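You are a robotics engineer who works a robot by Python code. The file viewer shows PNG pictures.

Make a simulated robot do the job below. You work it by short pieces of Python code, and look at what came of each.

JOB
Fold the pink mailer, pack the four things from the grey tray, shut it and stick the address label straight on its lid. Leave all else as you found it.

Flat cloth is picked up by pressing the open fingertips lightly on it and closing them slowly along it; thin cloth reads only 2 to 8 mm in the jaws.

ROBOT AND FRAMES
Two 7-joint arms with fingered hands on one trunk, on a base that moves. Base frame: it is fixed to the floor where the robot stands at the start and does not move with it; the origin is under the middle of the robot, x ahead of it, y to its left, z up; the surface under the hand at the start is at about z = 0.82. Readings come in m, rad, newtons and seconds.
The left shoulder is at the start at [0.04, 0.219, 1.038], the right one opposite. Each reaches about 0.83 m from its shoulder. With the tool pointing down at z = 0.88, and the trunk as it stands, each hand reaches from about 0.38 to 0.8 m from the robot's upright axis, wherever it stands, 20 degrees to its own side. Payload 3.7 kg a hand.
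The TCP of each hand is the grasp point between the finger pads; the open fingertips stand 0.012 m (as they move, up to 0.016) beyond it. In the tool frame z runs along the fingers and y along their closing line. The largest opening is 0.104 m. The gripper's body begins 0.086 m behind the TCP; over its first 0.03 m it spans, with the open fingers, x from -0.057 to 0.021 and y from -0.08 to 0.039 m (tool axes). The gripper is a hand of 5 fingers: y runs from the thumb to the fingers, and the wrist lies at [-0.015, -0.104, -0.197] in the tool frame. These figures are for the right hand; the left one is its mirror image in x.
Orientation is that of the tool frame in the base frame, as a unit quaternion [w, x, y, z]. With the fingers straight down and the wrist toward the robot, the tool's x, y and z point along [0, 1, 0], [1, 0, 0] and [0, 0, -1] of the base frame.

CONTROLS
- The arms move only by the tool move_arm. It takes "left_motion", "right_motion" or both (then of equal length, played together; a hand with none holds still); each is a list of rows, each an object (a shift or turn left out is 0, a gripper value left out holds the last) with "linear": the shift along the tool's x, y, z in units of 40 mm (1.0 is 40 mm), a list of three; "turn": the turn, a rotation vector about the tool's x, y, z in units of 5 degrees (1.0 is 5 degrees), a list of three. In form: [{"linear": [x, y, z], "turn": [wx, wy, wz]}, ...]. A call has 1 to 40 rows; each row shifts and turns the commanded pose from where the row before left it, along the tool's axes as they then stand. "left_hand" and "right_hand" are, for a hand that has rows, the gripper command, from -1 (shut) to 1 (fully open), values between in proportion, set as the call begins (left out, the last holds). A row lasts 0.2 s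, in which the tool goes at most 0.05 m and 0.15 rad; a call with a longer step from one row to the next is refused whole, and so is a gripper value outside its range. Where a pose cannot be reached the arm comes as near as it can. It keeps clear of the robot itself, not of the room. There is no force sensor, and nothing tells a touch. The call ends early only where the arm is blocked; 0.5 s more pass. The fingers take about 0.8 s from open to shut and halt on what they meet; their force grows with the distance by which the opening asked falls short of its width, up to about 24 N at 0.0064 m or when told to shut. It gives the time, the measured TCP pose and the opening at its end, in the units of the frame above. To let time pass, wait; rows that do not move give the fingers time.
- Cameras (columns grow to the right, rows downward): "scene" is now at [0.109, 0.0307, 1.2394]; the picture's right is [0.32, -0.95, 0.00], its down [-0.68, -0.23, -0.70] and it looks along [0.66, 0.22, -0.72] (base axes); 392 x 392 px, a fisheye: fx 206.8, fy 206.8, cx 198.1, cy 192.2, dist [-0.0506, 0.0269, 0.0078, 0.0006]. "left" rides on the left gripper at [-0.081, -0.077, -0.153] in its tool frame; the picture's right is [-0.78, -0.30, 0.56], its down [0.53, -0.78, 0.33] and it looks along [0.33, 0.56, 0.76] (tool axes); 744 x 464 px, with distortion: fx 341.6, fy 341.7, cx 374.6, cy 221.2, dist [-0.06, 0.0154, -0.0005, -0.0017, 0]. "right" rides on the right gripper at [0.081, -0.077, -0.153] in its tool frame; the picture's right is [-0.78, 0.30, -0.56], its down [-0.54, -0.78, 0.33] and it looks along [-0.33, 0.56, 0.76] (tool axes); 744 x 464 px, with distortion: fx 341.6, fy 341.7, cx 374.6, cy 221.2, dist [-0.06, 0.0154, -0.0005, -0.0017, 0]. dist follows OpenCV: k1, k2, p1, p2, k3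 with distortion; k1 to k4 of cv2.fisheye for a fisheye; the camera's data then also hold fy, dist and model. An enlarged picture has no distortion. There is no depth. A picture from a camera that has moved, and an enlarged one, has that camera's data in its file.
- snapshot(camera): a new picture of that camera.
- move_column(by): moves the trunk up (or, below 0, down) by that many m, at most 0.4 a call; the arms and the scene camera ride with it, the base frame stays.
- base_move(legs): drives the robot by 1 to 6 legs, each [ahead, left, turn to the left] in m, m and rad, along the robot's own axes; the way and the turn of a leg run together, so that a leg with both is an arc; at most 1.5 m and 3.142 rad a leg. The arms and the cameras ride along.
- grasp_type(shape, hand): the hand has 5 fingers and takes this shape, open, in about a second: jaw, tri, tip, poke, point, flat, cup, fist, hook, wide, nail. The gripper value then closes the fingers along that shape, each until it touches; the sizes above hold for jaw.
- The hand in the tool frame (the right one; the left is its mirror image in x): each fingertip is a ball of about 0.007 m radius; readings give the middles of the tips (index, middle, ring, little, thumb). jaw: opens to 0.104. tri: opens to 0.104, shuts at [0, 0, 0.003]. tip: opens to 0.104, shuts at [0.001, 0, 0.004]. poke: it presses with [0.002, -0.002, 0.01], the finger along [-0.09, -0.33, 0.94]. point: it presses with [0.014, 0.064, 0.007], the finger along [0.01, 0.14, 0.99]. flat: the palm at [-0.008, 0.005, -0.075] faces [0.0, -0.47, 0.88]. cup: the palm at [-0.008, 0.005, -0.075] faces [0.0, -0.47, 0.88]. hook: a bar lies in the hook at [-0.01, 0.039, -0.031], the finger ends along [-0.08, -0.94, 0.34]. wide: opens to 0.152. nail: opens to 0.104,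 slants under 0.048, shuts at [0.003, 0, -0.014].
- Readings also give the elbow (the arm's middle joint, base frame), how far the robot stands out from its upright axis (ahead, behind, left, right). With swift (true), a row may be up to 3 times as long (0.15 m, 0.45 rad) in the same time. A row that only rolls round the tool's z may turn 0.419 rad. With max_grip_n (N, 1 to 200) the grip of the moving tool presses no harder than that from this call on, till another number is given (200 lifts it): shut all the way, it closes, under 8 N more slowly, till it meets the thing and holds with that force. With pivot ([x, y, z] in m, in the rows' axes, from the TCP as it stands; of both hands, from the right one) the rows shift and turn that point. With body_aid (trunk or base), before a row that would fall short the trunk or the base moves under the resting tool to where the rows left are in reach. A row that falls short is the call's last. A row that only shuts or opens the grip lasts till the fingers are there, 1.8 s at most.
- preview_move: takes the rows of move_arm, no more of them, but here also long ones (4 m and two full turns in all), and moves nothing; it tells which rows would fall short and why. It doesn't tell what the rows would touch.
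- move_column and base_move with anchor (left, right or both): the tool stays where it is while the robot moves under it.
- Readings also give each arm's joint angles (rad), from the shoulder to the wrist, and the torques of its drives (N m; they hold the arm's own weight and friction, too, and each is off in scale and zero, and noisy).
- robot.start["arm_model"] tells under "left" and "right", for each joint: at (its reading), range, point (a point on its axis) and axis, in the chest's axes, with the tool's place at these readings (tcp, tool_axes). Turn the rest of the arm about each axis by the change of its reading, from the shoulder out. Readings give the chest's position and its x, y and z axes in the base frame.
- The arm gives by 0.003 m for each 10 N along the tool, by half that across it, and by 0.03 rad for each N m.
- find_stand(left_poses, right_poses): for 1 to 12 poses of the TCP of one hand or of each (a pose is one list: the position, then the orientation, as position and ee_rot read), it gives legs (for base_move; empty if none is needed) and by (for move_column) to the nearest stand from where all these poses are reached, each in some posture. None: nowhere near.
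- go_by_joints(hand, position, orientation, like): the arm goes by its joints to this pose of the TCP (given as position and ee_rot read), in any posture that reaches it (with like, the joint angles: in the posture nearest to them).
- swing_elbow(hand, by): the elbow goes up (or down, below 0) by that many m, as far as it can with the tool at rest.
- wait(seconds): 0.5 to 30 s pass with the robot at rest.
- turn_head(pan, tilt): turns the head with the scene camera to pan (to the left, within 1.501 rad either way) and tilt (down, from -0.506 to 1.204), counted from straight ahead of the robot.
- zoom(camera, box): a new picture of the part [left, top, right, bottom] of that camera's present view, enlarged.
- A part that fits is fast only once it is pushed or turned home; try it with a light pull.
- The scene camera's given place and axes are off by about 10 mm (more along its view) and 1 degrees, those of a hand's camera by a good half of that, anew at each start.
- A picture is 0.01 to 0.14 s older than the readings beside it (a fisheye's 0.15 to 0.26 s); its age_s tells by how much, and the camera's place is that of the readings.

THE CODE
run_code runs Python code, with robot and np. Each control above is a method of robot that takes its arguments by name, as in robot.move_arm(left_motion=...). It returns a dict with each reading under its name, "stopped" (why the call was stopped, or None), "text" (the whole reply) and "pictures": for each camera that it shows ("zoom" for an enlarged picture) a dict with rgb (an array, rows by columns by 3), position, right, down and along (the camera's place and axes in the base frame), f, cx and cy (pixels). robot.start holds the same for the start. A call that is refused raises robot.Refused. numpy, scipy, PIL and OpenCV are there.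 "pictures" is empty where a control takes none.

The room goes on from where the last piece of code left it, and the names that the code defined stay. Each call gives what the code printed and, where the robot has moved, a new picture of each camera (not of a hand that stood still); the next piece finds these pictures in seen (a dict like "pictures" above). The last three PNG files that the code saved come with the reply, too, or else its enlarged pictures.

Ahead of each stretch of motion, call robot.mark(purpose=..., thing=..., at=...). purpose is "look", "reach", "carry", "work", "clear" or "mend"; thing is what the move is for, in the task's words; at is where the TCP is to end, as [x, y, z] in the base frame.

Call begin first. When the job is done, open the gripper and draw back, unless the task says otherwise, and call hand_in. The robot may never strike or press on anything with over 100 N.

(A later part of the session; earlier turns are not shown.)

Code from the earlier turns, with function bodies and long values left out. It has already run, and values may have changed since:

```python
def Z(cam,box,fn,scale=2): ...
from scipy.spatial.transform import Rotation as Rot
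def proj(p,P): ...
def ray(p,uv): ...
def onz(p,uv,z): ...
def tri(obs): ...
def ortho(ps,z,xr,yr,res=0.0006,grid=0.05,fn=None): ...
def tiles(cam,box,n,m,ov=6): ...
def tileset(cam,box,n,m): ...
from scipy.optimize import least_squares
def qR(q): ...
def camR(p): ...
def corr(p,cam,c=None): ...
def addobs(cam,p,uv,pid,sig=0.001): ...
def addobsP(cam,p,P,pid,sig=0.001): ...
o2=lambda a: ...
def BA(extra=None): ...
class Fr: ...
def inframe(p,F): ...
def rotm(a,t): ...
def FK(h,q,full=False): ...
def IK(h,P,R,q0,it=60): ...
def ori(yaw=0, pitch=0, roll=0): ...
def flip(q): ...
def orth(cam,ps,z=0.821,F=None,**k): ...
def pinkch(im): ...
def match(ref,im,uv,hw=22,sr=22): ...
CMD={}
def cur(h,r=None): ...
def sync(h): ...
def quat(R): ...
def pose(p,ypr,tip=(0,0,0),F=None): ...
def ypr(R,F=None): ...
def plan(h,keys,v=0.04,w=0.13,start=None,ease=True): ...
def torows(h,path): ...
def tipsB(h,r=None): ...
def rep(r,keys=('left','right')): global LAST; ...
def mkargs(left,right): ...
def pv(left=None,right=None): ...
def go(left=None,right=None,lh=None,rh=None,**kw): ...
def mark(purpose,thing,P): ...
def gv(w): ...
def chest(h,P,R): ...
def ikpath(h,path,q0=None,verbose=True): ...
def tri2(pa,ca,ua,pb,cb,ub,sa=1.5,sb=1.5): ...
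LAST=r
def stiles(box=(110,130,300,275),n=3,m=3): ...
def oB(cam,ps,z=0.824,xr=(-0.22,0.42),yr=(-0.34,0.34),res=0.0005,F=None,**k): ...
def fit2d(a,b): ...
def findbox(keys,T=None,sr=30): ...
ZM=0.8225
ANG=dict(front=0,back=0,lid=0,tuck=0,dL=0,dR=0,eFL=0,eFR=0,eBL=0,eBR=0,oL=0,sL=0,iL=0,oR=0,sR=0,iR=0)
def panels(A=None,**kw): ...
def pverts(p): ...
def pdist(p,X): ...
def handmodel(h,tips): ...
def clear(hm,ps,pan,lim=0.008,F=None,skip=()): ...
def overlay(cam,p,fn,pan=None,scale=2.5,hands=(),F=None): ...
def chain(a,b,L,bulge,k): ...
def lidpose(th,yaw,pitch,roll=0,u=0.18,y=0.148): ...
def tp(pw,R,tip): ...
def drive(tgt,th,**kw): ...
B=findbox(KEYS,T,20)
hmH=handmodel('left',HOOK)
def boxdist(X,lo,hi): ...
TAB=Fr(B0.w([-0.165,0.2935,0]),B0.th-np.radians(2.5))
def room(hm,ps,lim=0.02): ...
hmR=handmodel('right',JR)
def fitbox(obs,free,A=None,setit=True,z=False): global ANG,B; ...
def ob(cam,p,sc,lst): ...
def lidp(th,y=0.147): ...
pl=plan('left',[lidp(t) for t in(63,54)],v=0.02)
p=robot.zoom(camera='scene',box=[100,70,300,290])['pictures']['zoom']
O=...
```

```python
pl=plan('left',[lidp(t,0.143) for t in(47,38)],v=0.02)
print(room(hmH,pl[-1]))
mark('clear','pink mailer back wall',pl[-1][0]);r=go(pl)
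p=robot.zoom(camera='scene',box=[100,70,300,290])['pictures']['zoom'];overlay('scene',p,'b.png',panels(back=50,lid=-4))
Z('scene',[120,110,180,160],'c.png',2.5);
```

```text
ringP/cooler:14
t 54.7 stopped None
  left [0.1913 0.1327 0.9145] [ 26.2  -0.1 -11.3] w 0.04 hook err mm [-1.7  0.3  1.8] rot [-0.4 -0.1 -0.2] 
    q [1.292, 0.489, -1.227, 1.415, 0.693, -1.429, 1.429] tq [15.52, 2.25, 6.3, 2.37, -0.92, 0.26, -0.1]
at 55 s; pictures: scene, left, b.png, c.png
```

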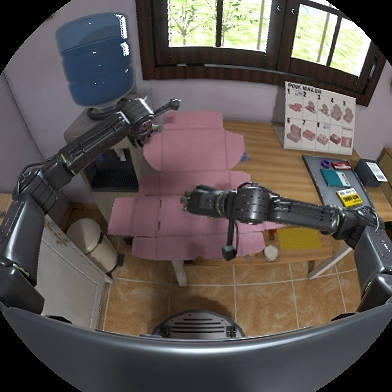

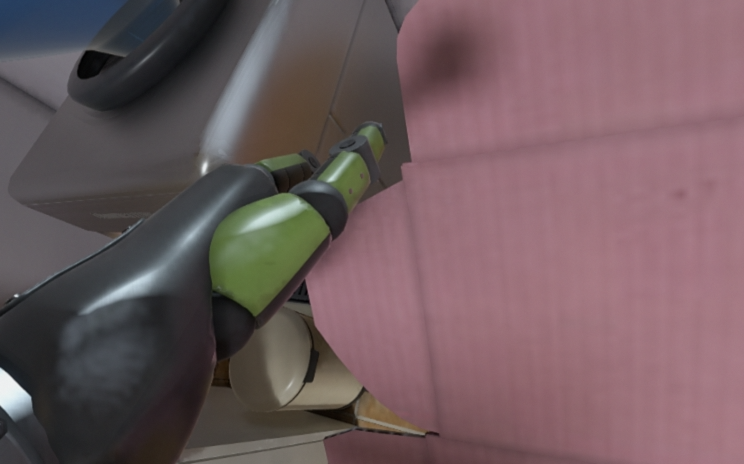

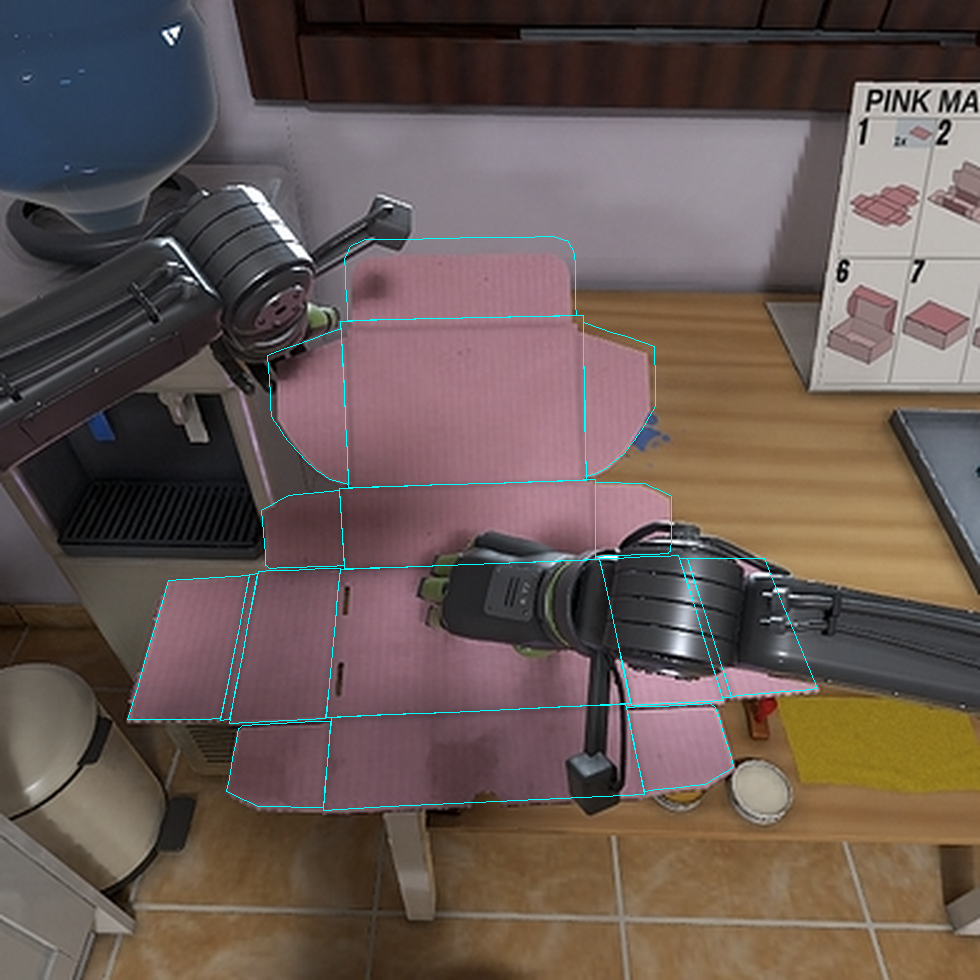

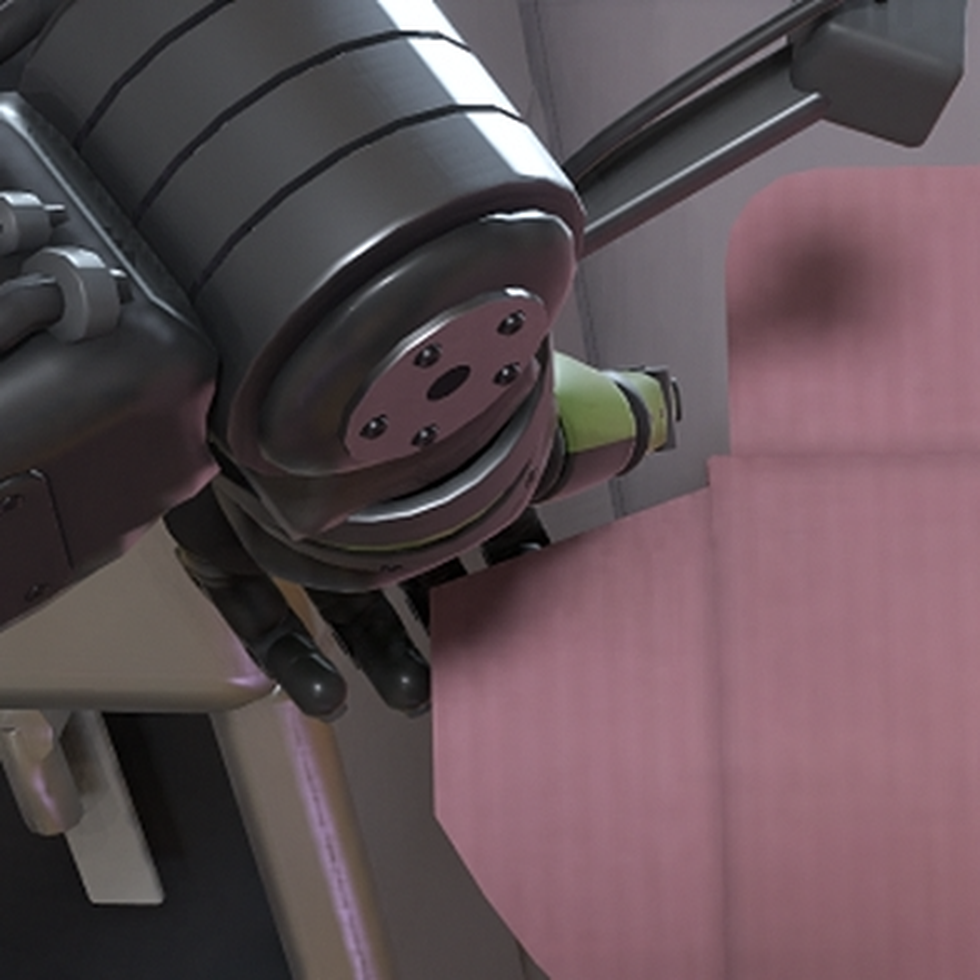

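```python
O=ob('scene',p,2.5,[((128,718),'iL',(.07,-.068)),((168,577),'iL',(.07,.068)),((822,690),'iR',(.07,-.068)),((225,784),'eFL',(.069,.055)),((738,762),'eFR',(.069,.055)),((647,353),'dR',(.063,.115)),((575,324),'lid',(.143,-.105)),((264,514),'eBL',(.069,.055)),((668,499),'eBR',(.069,.055))])
O+=ob('left',seen['left'],1,[((402,164),'lid',(.143,.105)),((325,437),'eBL',(.069,.055))])
ANG['back']=45
fitbox(O,['x','y','th','back','lid'])
print(clear(hmH,cur('left'),panels(),0.02))
print(tipsB('right')[[0,4]],ypr(CMD['right'][1]),B.l(CMD['right'][0]))
Pc,Rc=CMD['right'];JR=np.array(LAST['right_fingertips']);mid=(JR[0]+JR[4])/2;axis=Rc@(JR[0]-JR[4]);axis[2]=0
def rolled(d,dz=0):
    R=rotm(axis,np.radians(d))@Rc;return (Pc+Rc@mid-R@mid+[0,0,dz],R)
for d in(-12,-18,-22):
    ps=rolled(d);print(d,ypr(ps[1]),room(hmR,ps,0.03))
    for th in(125,130,135): print('   ',th,clear(hmR,ps,panels(back=th,lid=5),0.008,skip=('floor',)))
ikpath('right',[rolled(-10),rolled(-20)]);pv(None,plan('right',[rolled(-20)]))
def lidp(th,y=0.143):
    u=np.interp(th,[0,60,95,140],[0.185,0.186,0.176,0.170]);return lidpose(th,np.interp(th,[0,20,85,115,140],[25,27,25,12,5]),np.interp(th,[85,140],[0,-22]),np.interp(th,[0,85,115],[-10,-12,-6]),u,y)
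for th in(60,80,90,100,110,120,130,138): print(th,clear(hmH,lidp(th),panels(back=th,lid=0,dL=0),0.012),room(hmH,lidp(th)))
ikpath('left',[lidp(t) for t in range(50,141,15)])
```

```text
{'x': 0.8, 'y': -0.6, 'th': -0.1, 'back': 40.4, 'lid': -2.7} res [0.8 2.7 3.1 4.9 4.  0.7 2.5 4.4 2.9 1.3 2.6]
ring/dL:1 index/dL:1 indexM/dL:4 middleM/dL:5 ringM/dL:7 middle/dL:7 thumb/lid:10
[[ 0.0028  0.0208  0.8328]
 [-0.0203 -0.061   0.8329]] [ 71.5674   2.5    -30.    ] [-0.0068 -0.0222  0.8315]
-12 [ 72.1481   3.0259 -42.0025]  thumb/table:-1
    125 little/back:1 little/lid:2 littleM/lid:3 littleP/lid:5 palm/lid:6
    130 palm/lid:-7 little/back:-5 littleM/lid:-5 littleP/lid:-4 little/lid:-4 wrist/tuck:3 littleM/back:6
    135 wrist/tuck:-21 palm/lid:-16 wrist/lid:-10 littleP/lid:-9 littleM/lid:-8 little/lid:-7 little/back:-7
-18 [ 72.4766   3.2404 -48.0077]  thumb/table:-1
    125 little/back:4 little/lid:4 littleM/lid:7
    130 little/lid:-3 little/back:-3 littleM/lid:-1 littleP/lid:1 palm/lid:3
    135 palm/lid:-11 littleM/lid:-9 little/lid:-9 littleP/lid:-9 little/back:-8 wrist/tuck:-1 ringP/lid:3
-22 [ 72.7074   3.3639 -52.0124]  thumb/table:-1
    125 little/lid:5 little/back:6
    130 little/lid:-1 little/back:-0 littleM/lid:1 littleP/lid:5
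    135 little/lid:-8 littleM/lid:-7 littleP/lid:-5 little/back:-5 palm/lid:-5 ringM/lid:5 ring/lid:6
right 0.40(j4) 0.37(j4)
every row is in reach
right fingertips at the last pose, as now bent (base frame): [[0.208, 0.569, 0.827], [0.219, 0.57, 0.84], [0.226, 0.57, 0.855], [0.227, 0.569, 0.875], [0.219, 0.485, 0.827]]
60 ring/dL:-2 index/dL:0 middle/dL:2 ringM/dL:5 middleM/dL:7 indexM/dL:8 thumbM/lid:9 
80 middle/dL:-2 index/dL:0 ring/dL:0 ringM/dL:5 middleM/dL:7 thumbM/lid:9 thumbM/dL:9 
90 middle/dL:-3 index/dL:0 ring/dL:1 ringM/dL:6 middleM/dL:9 thumbM/dL:10 thumbM/lid:10 
100 middle/dL:-5 index/dL:0 ring/dL:1 ringM/dL:8 middleM/dL:10 
110 middle/dL:-6 index/dL:0 ring/dL:1 ringM/dL:10 middleM/dL:11 
120 middle/dL:-6 index/dL:0 ring/dL:1 middleM/dL:10 ringM/dL:11 
130 middle/dL:-8 index/dL:-0 ring/dL:2 middleM/dL:8 ringM/dL:12 
138 middle/dL:-8 index/dL:-0 ring/dL:2 middleM/dL:5 ringM/dL:11 
left 0.52(j6) 0.46(j6) 0.43(j6) 0.44(j6) 0.37(j4) 0.30(j4) 0.25(j4)
at 55 s; pictures: scene
```

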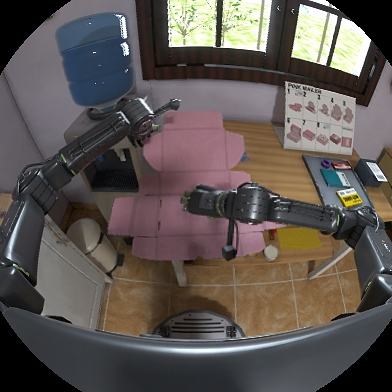

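```python
def lidp(th,y=0.143):
    u=np.interp(th,[0,60,95,140],[0.185,0.186,0.176,0.170]);a=np.radians(th)
    ps=lidpose(th,np.interp(th,[0,20,85,115,140],[25,27,22,8,0]),np.interp(th,[85,140],[0,-22]),np.interp(th,[0,85,115],[-10,-12,-4]),u,y);return ps
ps=rolled(-20,-0.001);ps=(ps[0]+B.R@np.array([-0.0024,0,0]),ps[1])
pr=plan('right',[ps],w=0.07)
pl=plan('left',[lidp(t) for t in(50,65,80,95,110,122,133)],v=0.028)
pv(pl,pr)
mark('work','pink mailer back wall',pl[-1][0]);r=go(pl,pr)
p=robot.zoom(camera='scene',box=[100,70,300,290])['pictures']['zoom'];overlay('scene',p,'b.png',panels(back=128,lid=5))
```

```text
every row is in reach
left fingertips at the last pose, as now bent (base frame): [[0.121, 0.667, 0.954], [0.115, 0.684, 0.946], [0.103, 0.698, 0.952], [0.092, 0.714, 0.968], [0.159, 0.642, 0.976]]
right fingertips at the last pose, as now bent (base frame): [[0.206, 0.568, 0.826], [0.217, 0.568, 0.839], [0.224, 0.569, 0.854], [0.224, 0.568, 0.874], [0.217, 0.484, 0.826]]
t 57.6 stopped None
  left [-0.0754  0.1497  0.9487] [  2.  -19.1  -4.3] w 0.04 hook err mm [-1.3  1.2 -0. ] rot [-0.3 -0.1 -0.1] 
    q [1.255, 0.84, -1.087, 2.241, 1.246, -1.775, 1.393] tq [10.34, 2.06, 5.3, 0.9, -0.03, 0.04, -0.22]
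  right [-0.0111 -0.0201  0.8354] [ 72.6   3.3 -50.5] w 0.0702 jaw err mm [-0.6  1.7  5. ] rot [-0.1 -0.5 -0. ] 
    q [0.855, 0.595, -1.461, 2.164, -0.049, -1.086, 0.129] tq [8.01, 1.89, 4.39, 2.42, 0.51, 0.25, 0.36]
at 58 s; pictures: scene, right, left, b.png
```

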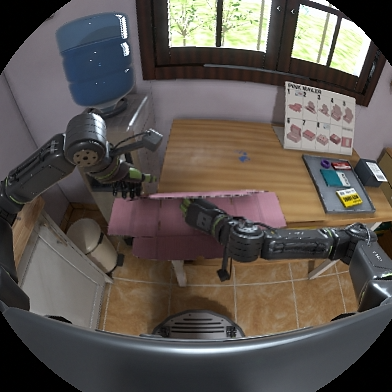

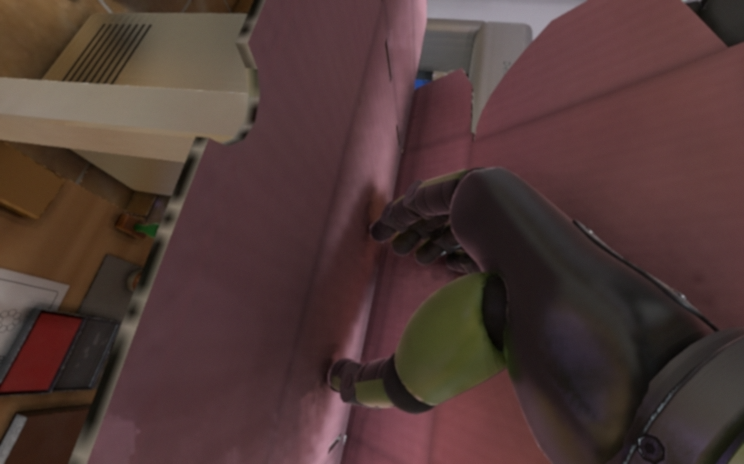

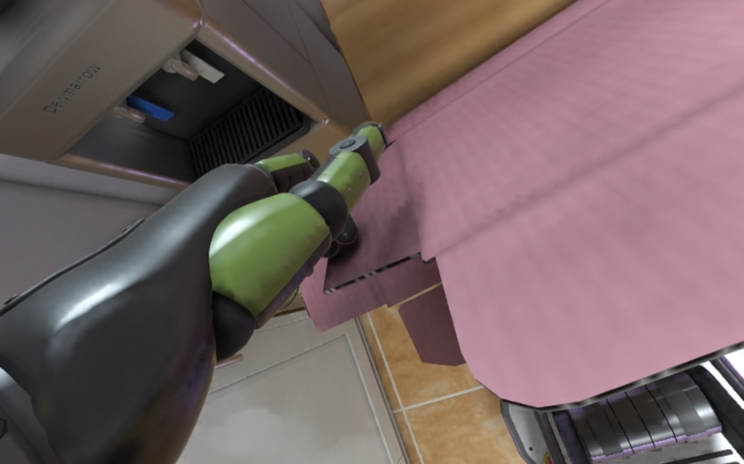

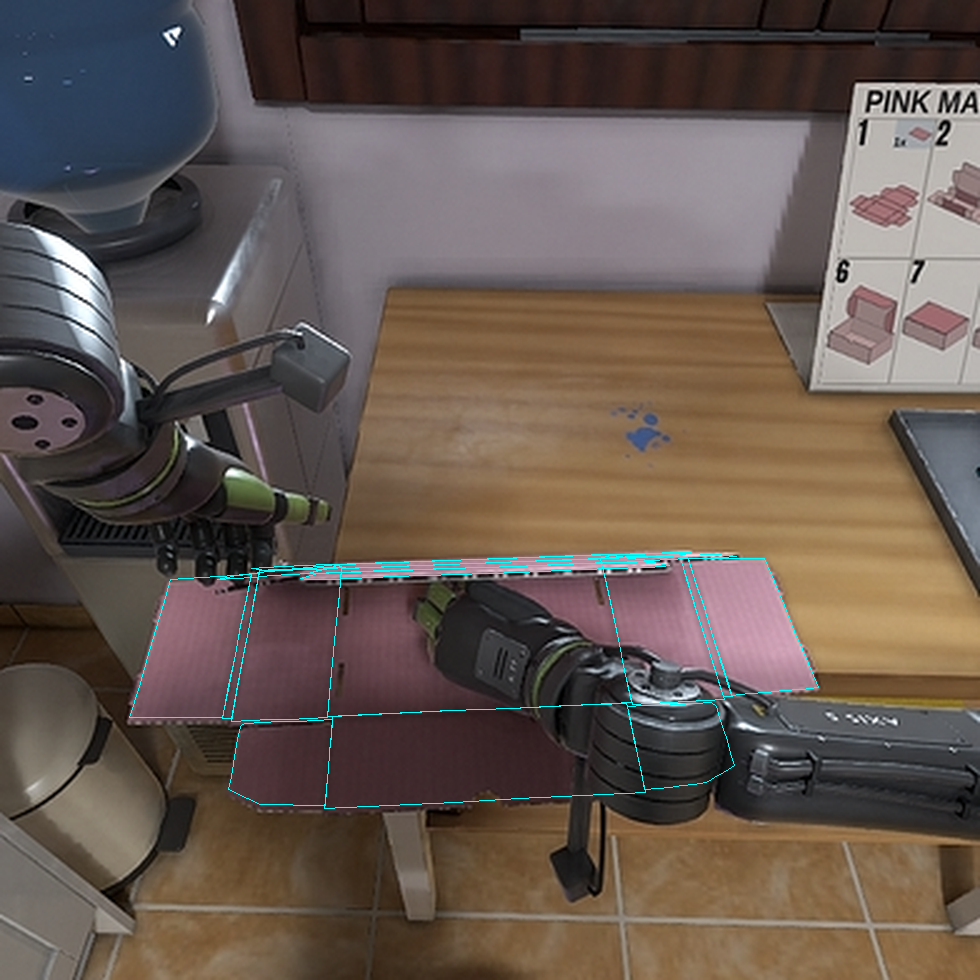

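```python
print(tipsB('right')[[0,4]])
JR=np.array([[0.006,0.0425,0.0038],[-0.0106,0.0422,0.0038],[-0.0273,0.0431,-0.0004],[-0.0425,0.042,-0.0115],[-0.0005,-0.0435,0.003]]);hmR=handmodel('right',JR)
H2=pose([0.005,0.02,0.8265],(88,0.5,-4),JR[0])
for th in(88,92,96): print(th,clear(hmR,H2,panels(back=th,front=132),0.012,skip=('floor',)))
mid1=pose([0.0015,0.0205,0.8265],(76,0,-30),JR[0])
pr=plan('right',[mid1,H2],w=0.09)
pl=plan('left',[lidp(t) for t in(120,105,92,78)],v=0.03)
pr=[CMD['right']]*2+pr
pv(pl,pr)
mark('clear','pink mailer back wall',pl[-1][0]);r=go(pl,pr);print(tipsB('right')[[0,1,4]])
p=robot.zoom(camera='scene',box=[100,70,300,290])['pictures']['zoom'];overlay('scene',p,'b.png',panels(back=90,lid=0))
```

```text
[[ 0.0015  0.0208  0.8317]
 [-0.0214 -0.061   0.8315]]
88 
92 palm/lid:11
96 wrist/dR:-1 wrist/lid:3 palm/lid:4 wrist/tuck:7 littleP/lid:7 littleP/back:7 littleM/back:8
every row is in reach
left fingertips at the last pose, as now bent (base frame): [[0.265, 0.728, 0.999], [0.255, 0.743, 0.989], [0.238, 0.751, 0.99], [0.217, 0.759, 1.001], [0.3, 0.714, 1.032]]
right fingertips at the last pose, as now bent (base frame): [[0.209, 0.57, 0.826], [0.225, 0.576, 0.828], [0.239, 0.583, 0.833], [0.252, 0.588, 0.847], [0.245, 0.493, 0.827]]
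t 60.7 stopped None
  left [0.0862 0.1359 0.9794] [ 22.4  -0.2 -11.7] w 0.04 hook err mm [-0.7  1.5 -0.8] rot [ 0.   0.2 -0.1] 
    q [1.328, 0.67, -1.152, 1.911, 0.815, -1.689, 1.552] tq [13.29, 2.06, 6.64, 1.22, -0.77, 0.16, -0.19]
  right [ 0.0077 -0.0212  0.8345] [87.7  0.7 -4.2] w 0.0705 jaw err mm [-1.6  1.5  4.2] rot [ 0.2 -0.2 -0.3] 
    q [1.194, 0.541, -1.377, 1.614, 1.571, -0.99, -0.661] tq [11.9, 0.1, 5.18, 1.31, 0.03, 0.3, -0.09]
[[ 0.0018  0.0223  0.831 ]
 [ 0.0202  0.0205  0.832 ]
 [ 0.0051 -0.0651  0.8314]]
at 61 s; pictures: scene, right, left, b.png
```

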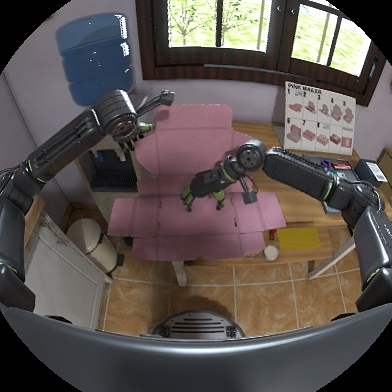

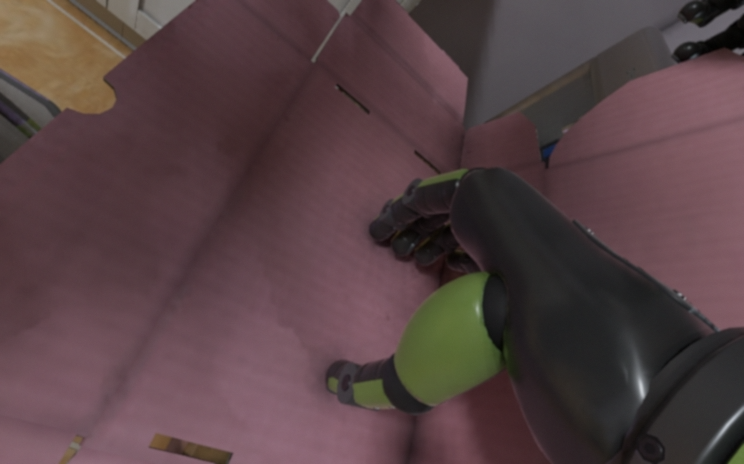

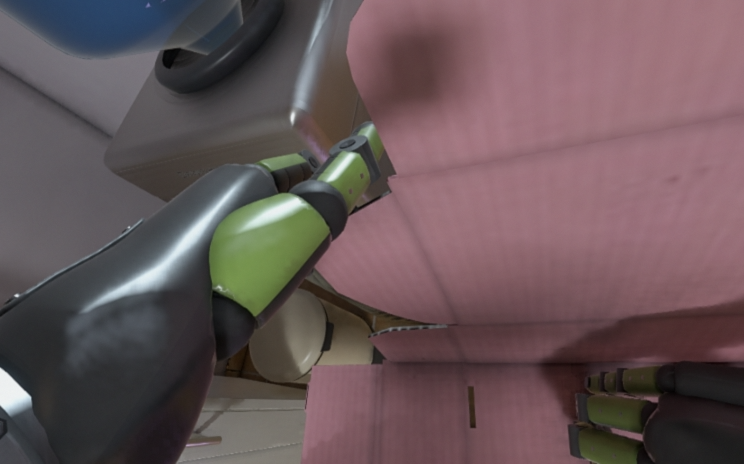

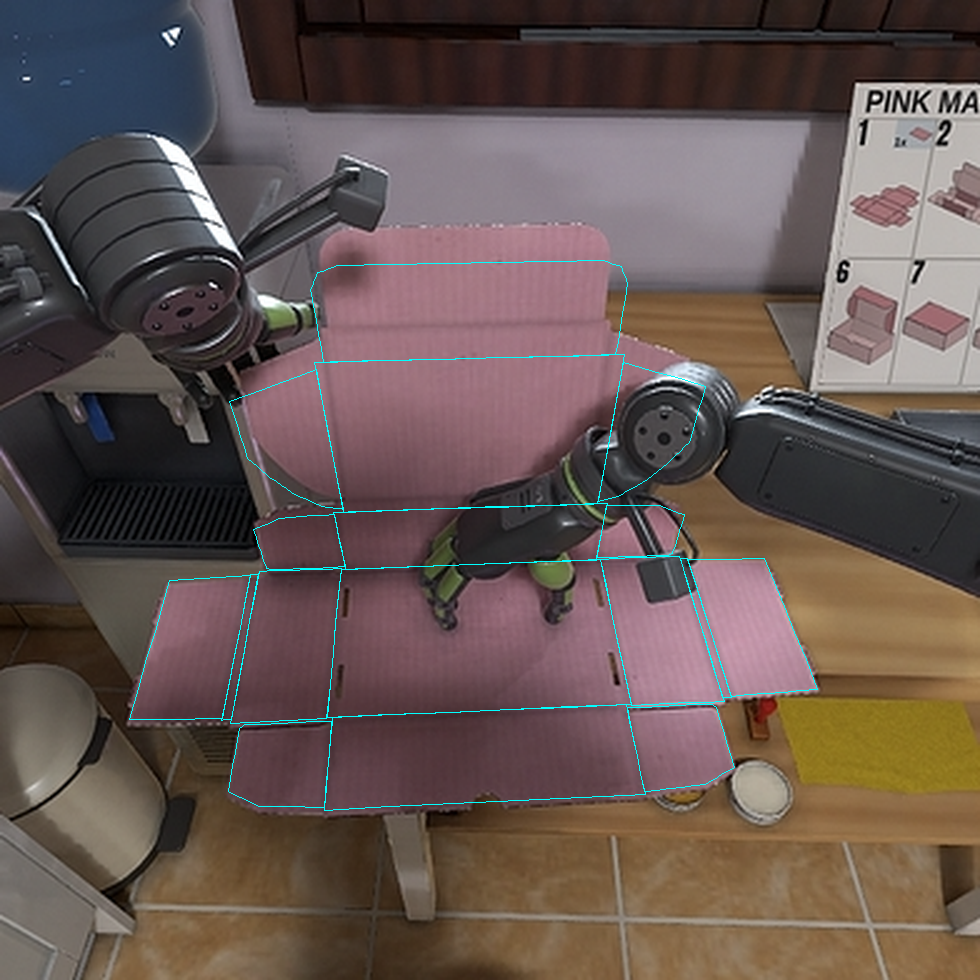

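```python
O=ob('scene',p,2.5,[((128,720),'iL',(.07,-.068)),((168,580),'iL',(.07,.068)),((822,692),'iR',(.07,-.068)),((225,786),'eFL',(.069,.055)),((738,764),'eFR',(.069,.055)),((611,321),'lid',(.143,-.105)),((255,520),'eBL',(.069,.055))])
O+=ob('left',seen['left'],1,[((389,177),'lid',(.143,.105)),((369,337),'eBL',(.069,.055)),((312,366),'iL',(.07,.068))])
ANG['back']=80
fitbox(O,['x','y','th','back','lid'])
print(clear(hmH,cur('left'),panels(),0.02))
H3=pose([0.05,-0.232,0.8265],(5,1.0,8),JR[1]);print(B.l(H3[0]+JR@H3[1].T))
for th in(100,120,135,150,160): print(th,clear(hmR,H3,panels(back=th,lid=5),0.015,skip=('iR',)))
def lidp(th,y=0.143):
    u=np.interp(th,[0,60,95,140,160],[0.185,0.186,0.176,0.170,0.168])
    return lidpose(th,np.interp(th,[0,20,85,115,140],[25,27,22,8,0]),np.interp(th,[85,140,160],[0,-22,-32]),np.interp(th,[0,85,115],[-10,-12,-4]),u,y)
for th in(140,150,160): print(th,clear(hmH,lidp(th),panels(back=th,lid=0,dL=0),0.012),room(hmH,lidp(th)))
pr=plan('right',[pose([0.003,0.018,0.852],(85,0,-4),JR[0]),pose([0.02,-0.12,0.865],(45,0,0),JR[1]),pose([0.05,-0.232,0.848],(5,1,8),JR[1]),H3+(0.008,)],v=0.035)
print([clear(hmR,k,panels(),0.008) for k in pr])
pv(None,pr);pv(plan('left',[lidp(t) for t in(90,105,120,135,148,158)],v=0.028))
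```

```text
{'x': -0.4, 'y': -0.2, 'th': 0.1, 'back': 78.1, 'lid': -3.0} res [1.  1.8 3.2 5.1 3.5 1.  1.3 0.3 1.4 3.8]
index/dL:-3 middle/dL:-3 ring/dL:2 middleM/dL:6 ringM/dL:7 indexM/dL:7 thumbM/dL:8
[[ 0.0488 -0.2156  0.8288]
 [ 0.05   -0.232   0.8265]
 [ 0.0524 -0.249   0.8284]
 [ 0.0526 -0.2656  0.8372]
 [-0.0363 -0.2296  0.8272]]
100 index/sR:12
120 index/sR:12
135 index/sR:12
150 index/sR:12
160 index/sR:12
140 middle/dL:-7 index/dL:-0 ring/dL:4 middleM/dL:6 
150 middle/dL:-8 index/dL:-0 middleM/dL:1 ring/dL:4 indexM/dL:9 ringM/dL:10 
160 middle/dL:-8 middleM/dL:-4 index/dL:-0 ring/dL:4 indexM/dL:4 ringM/dL:7 
['', '', '', '', '', '', '', '', '', '', '', '', '', '', 'middle/iR:0 thumb/iR:1 ring/iR:2 index/iR:2', 'middle/iR:-5 thumb/iR:-4 ring/iR:-3 index/iR:-2 little/iR:6']
every row is in reach
right fingertips at the last pose, as now bent (base frame): [[0.341, 0.372, 0.829], [0.348, 0.356, 0.826], [0.357, 0.341, 0.828], [0.365, 0.327, 0.839], [0.267, 0.326, 0.827]]
every row is in reach
left fingertips at the last pose, as now bent (base frame): [[0.082, 0.65, 0.895], [0.075, 0.666, 0.886], [0.065, 0.681, 0.893], [0.057, 0.699, 0.909], [0.123, 0.625, 0.911]]
at 61 s; pictures: scene
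```

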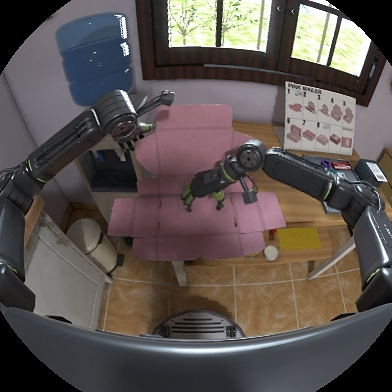

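```python
mark('reach','pink mailer right wall',pr[-1][0]);r=go(None,pr)
pl=plan('left',[lidp(t) for t in(90,105,120,135,148,157)],v=0.03)
mark('work','pink mailer back wall',pl[-1][0]);r=go(pl)
p=robot.zoom(camera='scene',box=[100,70,300,290])['pictures']['zoom'];overlay('scene',p,'a.png',panels(back=152,lid=0))
pl=plan('left',[lidp(t) for t in(145,130,115,100,86)],v=0.03)
mark('clear','pink mailer back wall',pl[-1][0]);r=go(pl)
p=robot.zoom(camera='scene',box=[100,70,300,290])['pictures']['zoom'];overlay('scene',p,'b.png',panels(back=90,lid=0))
```

```text
t 64.2 stopped None
  right [ 0.0061 -0.2255  0.8348] [4.9 1.4 8.1] w 0.0694 jaw err mm [-0.9  0.3  3.8] rot [ 0.1 -0.4 -0.1] 
    q [1.018, 1.105, -1.288, 2.033, 0.808, -0.939, 0.979] tq [7.43, 3.06, 5.39, 1.69, 0.02, 0.27, 0.13]
t 66.5 stopped None
  left [-0.115   0.1515  0.899 ] [ -0.  -30.2  -4.2] w 0.0398 hook err mm [0.2 1.5 0.1] rot [-0.2 -0.3  0.1] 
    q [1.143, 0.86, -1.133, 2.232, 1.311, -1.733, 1.365] tq [8.84, 3.16, 4.75, 1.76, -0.05, -0.02, -0.19]
t 68.6 stopped None
  left [0.0606 0.1347 0.9831] [ 21.5  -0.3 -12. ] w 0.0401 hook err mm [-1.  -0.2  0.2] rot [-0.2 -0.1 -0.1] 
    q [1.389, 0.719, -1.211, 2.009, 0.88, -1.693, 1.623] tq [12.33, 1.49, 6.42, 1.17, -0.92, 0.11, -0.11]
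at 69 s; pictures: scene, right, left, a.png, b.png
```

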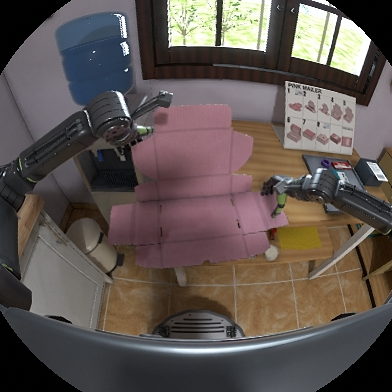

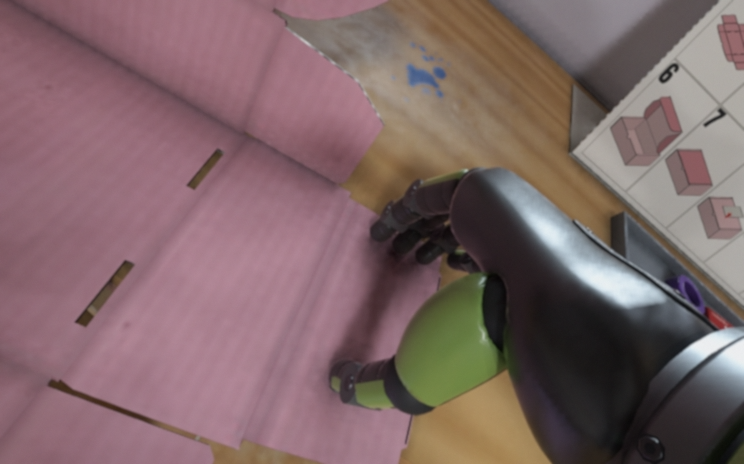

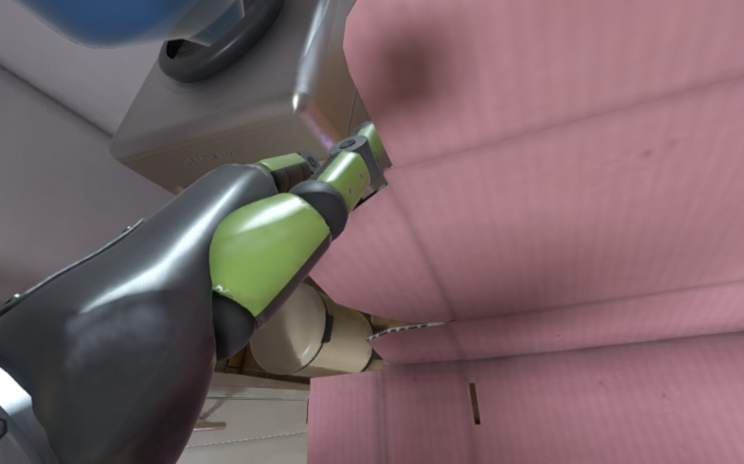

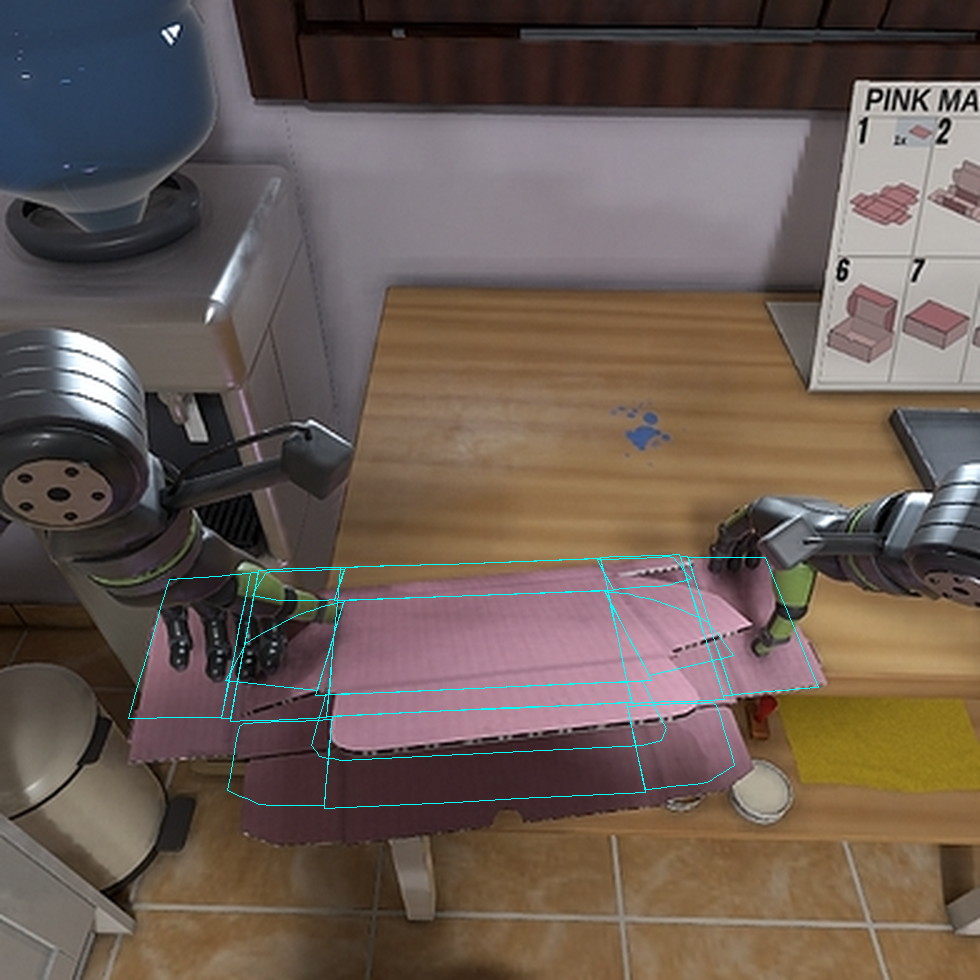

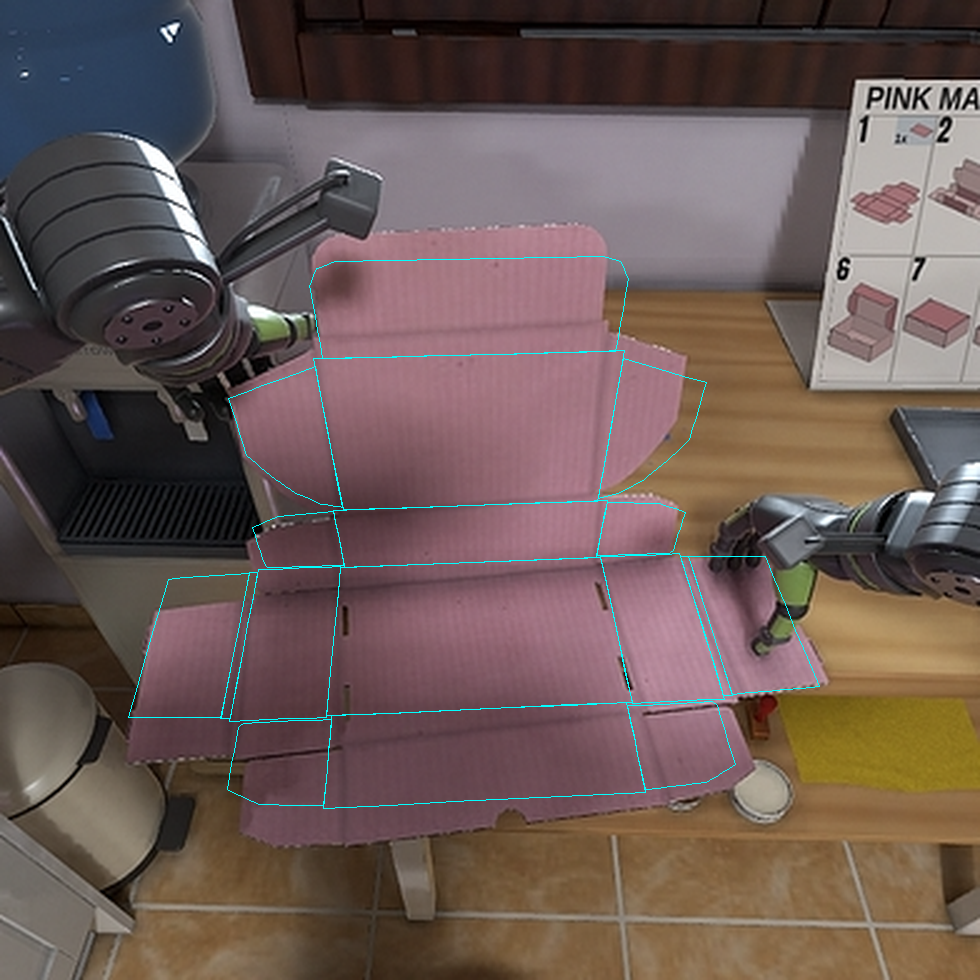

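```python
pa=Z('scene',[100,185,190,275],'a.png',2.5);pb=Z('scene',[205,160,300,270],'b.png',2.5);pc=Z('left',[290,140,520,440],'c.png',1.5)
```

```text
at 69 s; pictures: a.png, b.png, c.png
```

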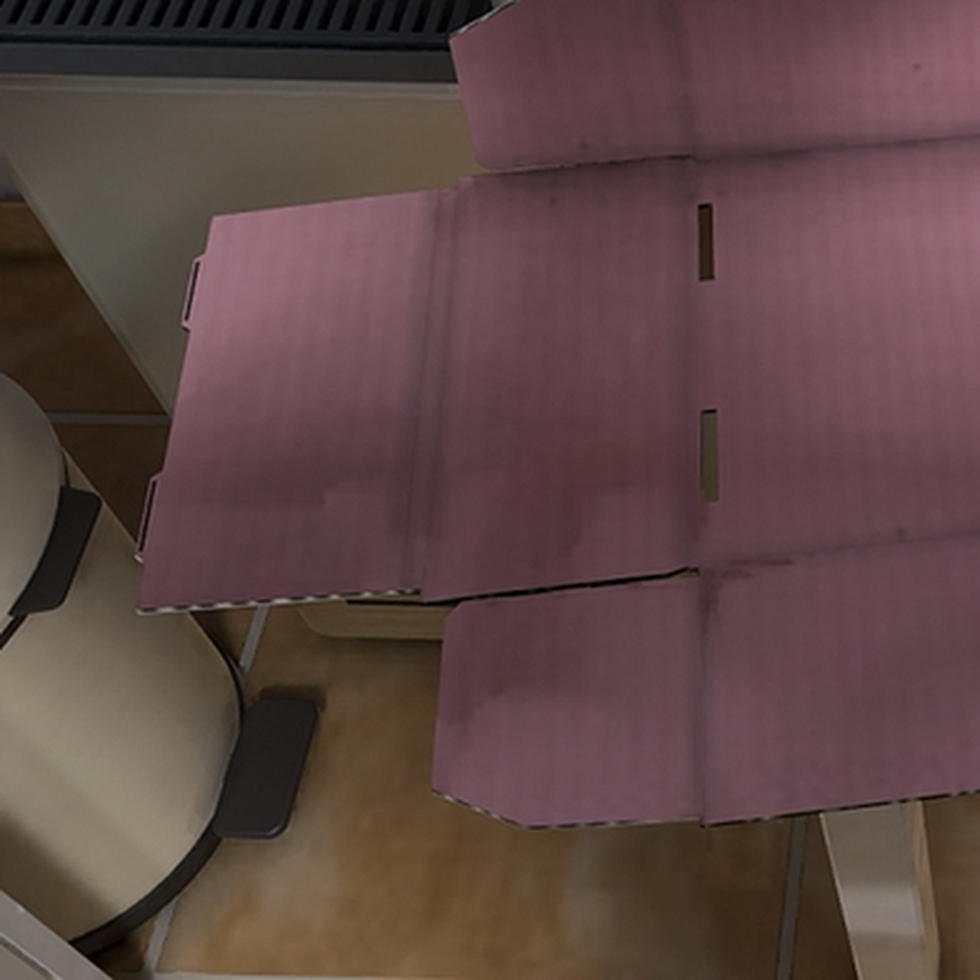

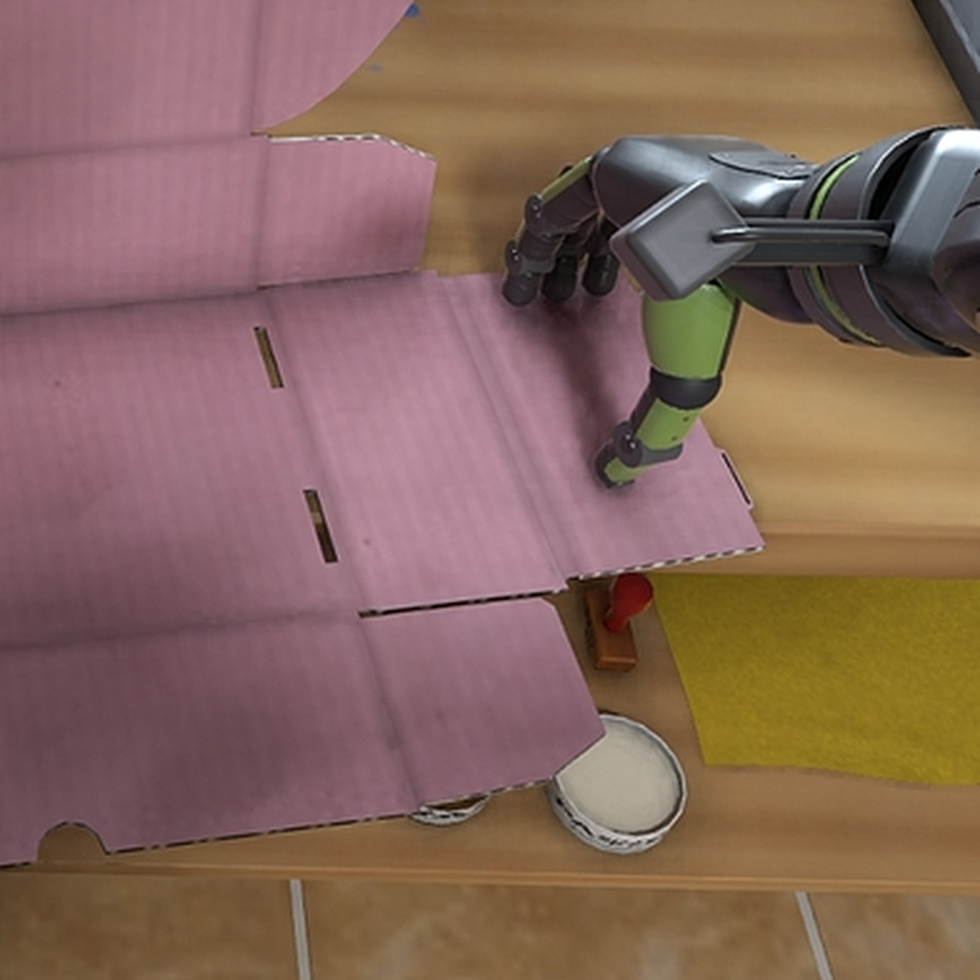

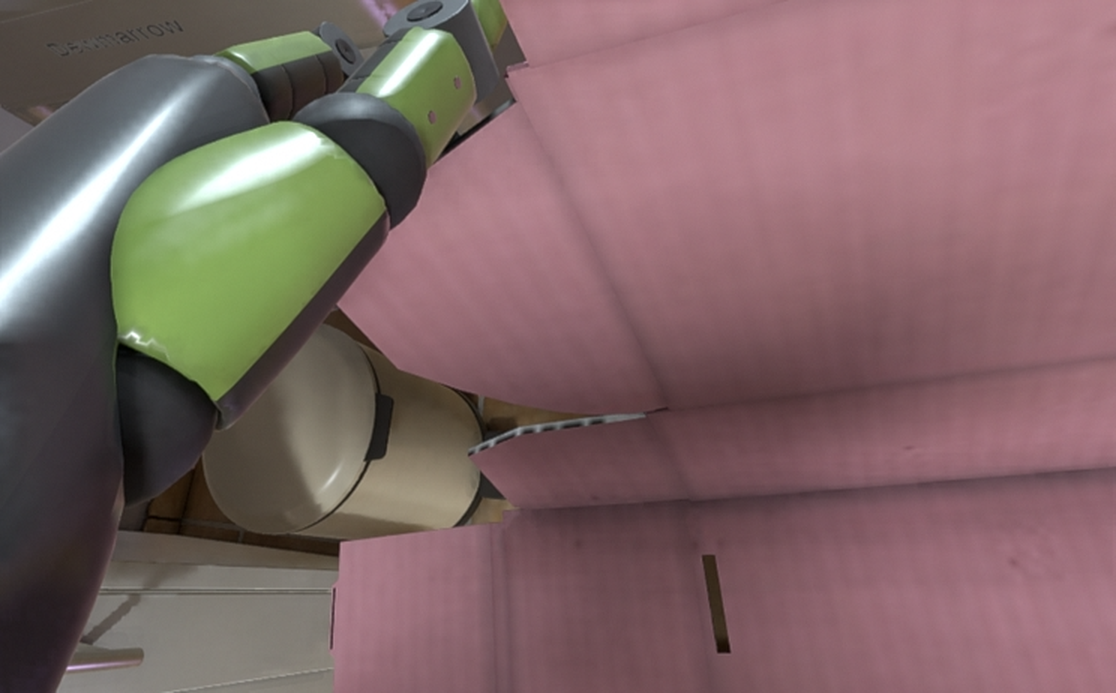

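```python
def fitbox(obs,free,A=None,setit=True,off=0.0015):
    global B,ANG
    A0=dict(A or ANG);geo=['x','y','th','rx','ry','z']
    def build(x):
        v=dict(zip(free,x));A=dict(A0);A.update({k:a for k,a in v.items() if k not in geo})
        F=Fr(B.w([v.get('x',0)/1000,v.get('y',0)/1000,0]),B.th+np.radians(v.get('th',0)));Rt=Rot.from_euler('xy',[v.get('rx',0),v.get('ry',0)],degrees=True).as_matrix();return A,F,Rt,v
    def res(x):
        A,F,Rt,v=build(x);pan=panels(A);r=[]
        for cam,p,uv,k,ab in obs:
            X=pan[k][0]+ab[0]*pan[k][1]+ab[1]*pan[k][2]+(ab[2] if len(ab)>2 else off)*pan[k][3];X=F.w(Rt@(X-[0,0,ZM])+[0,0,ZM+v.get('z',0)/1000]);pc=corr(p,cam);d=ray(pc,uv);w=X-pc['position'];r.append((w-d*(w@d))*1000)
        return np.concatenate(r+[0.01*(x-x0)])
    x0=np.array([0 if k in geo else A0[k] for k in free],float);s=least_squares(res,x0,loss='soft_l1',f_scale=1.5);A,F,Rt,v=build(s.x)
    print({k:round(float(a),1) for k,a in v.items()},'res',np.round(np.linalg.norm(s.fun[:3*len(obs)].reshape(-1,3),axis=1),1))
    if setit: B=F;ANG=A
SL=lambda i,s:(( .054,.024,-.024,-.054)[i],s*.109)
O=ob('scene',pa,2.5,[((706,204),'floor',SL(0,1)),((707,280),'floor',SL(1,1)),((709,410),'floor',SL(2,1)),((711,501),'floor',SL(3,1)),((214,215),'iL',(.07,.068)),((137,609),'iL',(.07,-.068)),((432,792),'eFL',(.069,.055)),((450,40),'eBL',(.069,.055)),((701,824),'front',(.072,.113))])
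O+=ob('scene',pb,2.5,[((260,326),'floor',SL(0,-1)),((277,387),'floor',SL(1,-1)),((310,490),'floor',SL(2,-1)),((330,562),'floor',SL(3,-1)),((765,546),'iR',(.07,-.068)),((436,160),'eBR',(.069,.055)),((606,733),'eFR',(.069,.055))])
O+=ob('left',pc,1.5,[((709,555),'floor',SL(0,1)),((724,652),'floor',SL(1,1)),((469,455),'eBL',(.069,.055)),((507,78),'lid',(.143,.105)),((341,542),'iL',(.07,.068)),((394,368),'dL',(.063,.063))])
O+=ob('scene',p,2.5,[((607,320),'lid',(.143,-.105)),((686,356),'dR',(.063,.115))])
fitbox(O,['x','y','th','rx','ry','z','back','lid','dL','oL','front'])
print(clear(hmH,cur('left'),panels(),0.02));print(TAB.l(B.o),np.degrees(B.th-TAB.th));print(tipsB('right'))
```

```text
{'x': -19.2, 'y': -4.4, 'th': 4.6, 'rx': 0.5, 'ry': -0.5, 'z': 2.4, 'back': 73.2, 'lid': 2.1, 'dL': 8.9, 'oL': -0.0, 'front': 0.2} res [0.3 0.3 0.3 0.  0.9 0.7 0.1 0.7 0.1 0.1 0.5 0.1 0.7 0.5 0.8 0.3 0.5 0.9 0.8 0.8 0.6 1.6 2.2 0.6]
ring/dL:-5 index/dL:-2 middle/dL:1 thumb/lid:5 thumb/tuck:5 thumbM/lid:6 thumbM/tuck:6
[ 0.018  -0.1336  0.    ] 8.55257502772647
[[ 0.0519 -0.2152  0.8343]
 [ 0.0537 -0.2322  0.8321]
 [ 0.0541 -0.2484  0.834 ]
 [ 0.0536 -0.2648  0.8445]
 [-0.032  -0.2216  0.8318]]
at 69 s; pictures: none, as the robot has not moved
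```

```python
sync('left')
def lidq(th): return lidpose(th,np.interp(th,[30,70],[14,13]),0,np.interp(th,[30,70],[-8,-12]),0.184,0.140)
for t in(65,55,45,35,28): print(t,clear(hmH,lidq(t),panels(back=t,lid=0,dL=5)),room(hmH,lidq(t),0.03))
```

```text
65 ring/dL:1 index/dL:3 thumb/lid:4 thumbM/lid:5 thumb/tuck:6 thumbM/dL:7 thumbM/tuck:8 
55 thumb/lid:1 ring/dL:3 index/dL:3 thumb/tuck:3 thumb/dL:6 thumbM/lid:7 thumbM/dL:8 
45 thumb/lid:-0 thumb/tuck:1 index/dL:3 ring/dL:4 thumb/dL:5 indexM/dL:7 
35 thumb/lid:-1 thumb/tuck:1 index/dL:3 indexM/dL:4 thumb/dL:4 ring/dL:6 ringM/dL:7  ringP/cooler:23
28 thumb/lid:1 index/dL:2 indexM/dL:2 thumb/tuck:4 thumb/dL:5 ringM/dL:6 ring/dL:7  ringP/cooler:13
at 69 s; pictures: none, as the robot has not moved
```

```python
def lidq(th): return lidpose(th,np.interp(th,[35,70],[24,18]),0,np.interp(th,[35,70],[-10,-12]),0.184,0.143)
for t in(65,55,45,36): print(t,clear(hmH,lidq(t),panels(back=t,lid=0,dL=5)),room(hmH,lidq(t),0.03))
pl=plan('left',[lidq(t) for t in(62,50,36)],v=0.025)
mark('clear','pink mailer back wall',pl[-1][0]);r=go(pl)
p=robot.zoom(camera='scene',box=[100,70,300,290])['pictures']['zoom'];overlay('scene',p,'b.png',panels(back=45,lid=-3))
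pc=Z('left',[290,130,520,460],'c.png',1.5)
```

```text
65 ring/dL:1 index/dL:3 middle/dL:7 thumbM/lid:8 
55 ring/dL:1 index/dL:3 thumb/lid:7 
45 ring/dL:2 index/dL:3 thumb/lid:6 indexM/dL:7 ringM/dL:8 
36 index/dL:3 ring/dL:3 indexM/dL:5 ringM/dL:7 middleM/dL:7 thumb/lid:7  middleP/cooler:25
t 70.5 stopped None
  left [0.1953 0.137  0.9071] [24.4 -0.2 -9.9] w 0.0398 hook err mm [0.6 2.9 0.6] rot [0.  0.3 0.5] 
    q [1.321, 0.562, -1.304, 1.538, 0.726, -1.482, 1.536] tq [13.32, -0.32, 5.54, 2.3, -0.28, 0.38, -0.34]
at 70 s; pictures: scene, left, b.png, c.png
```

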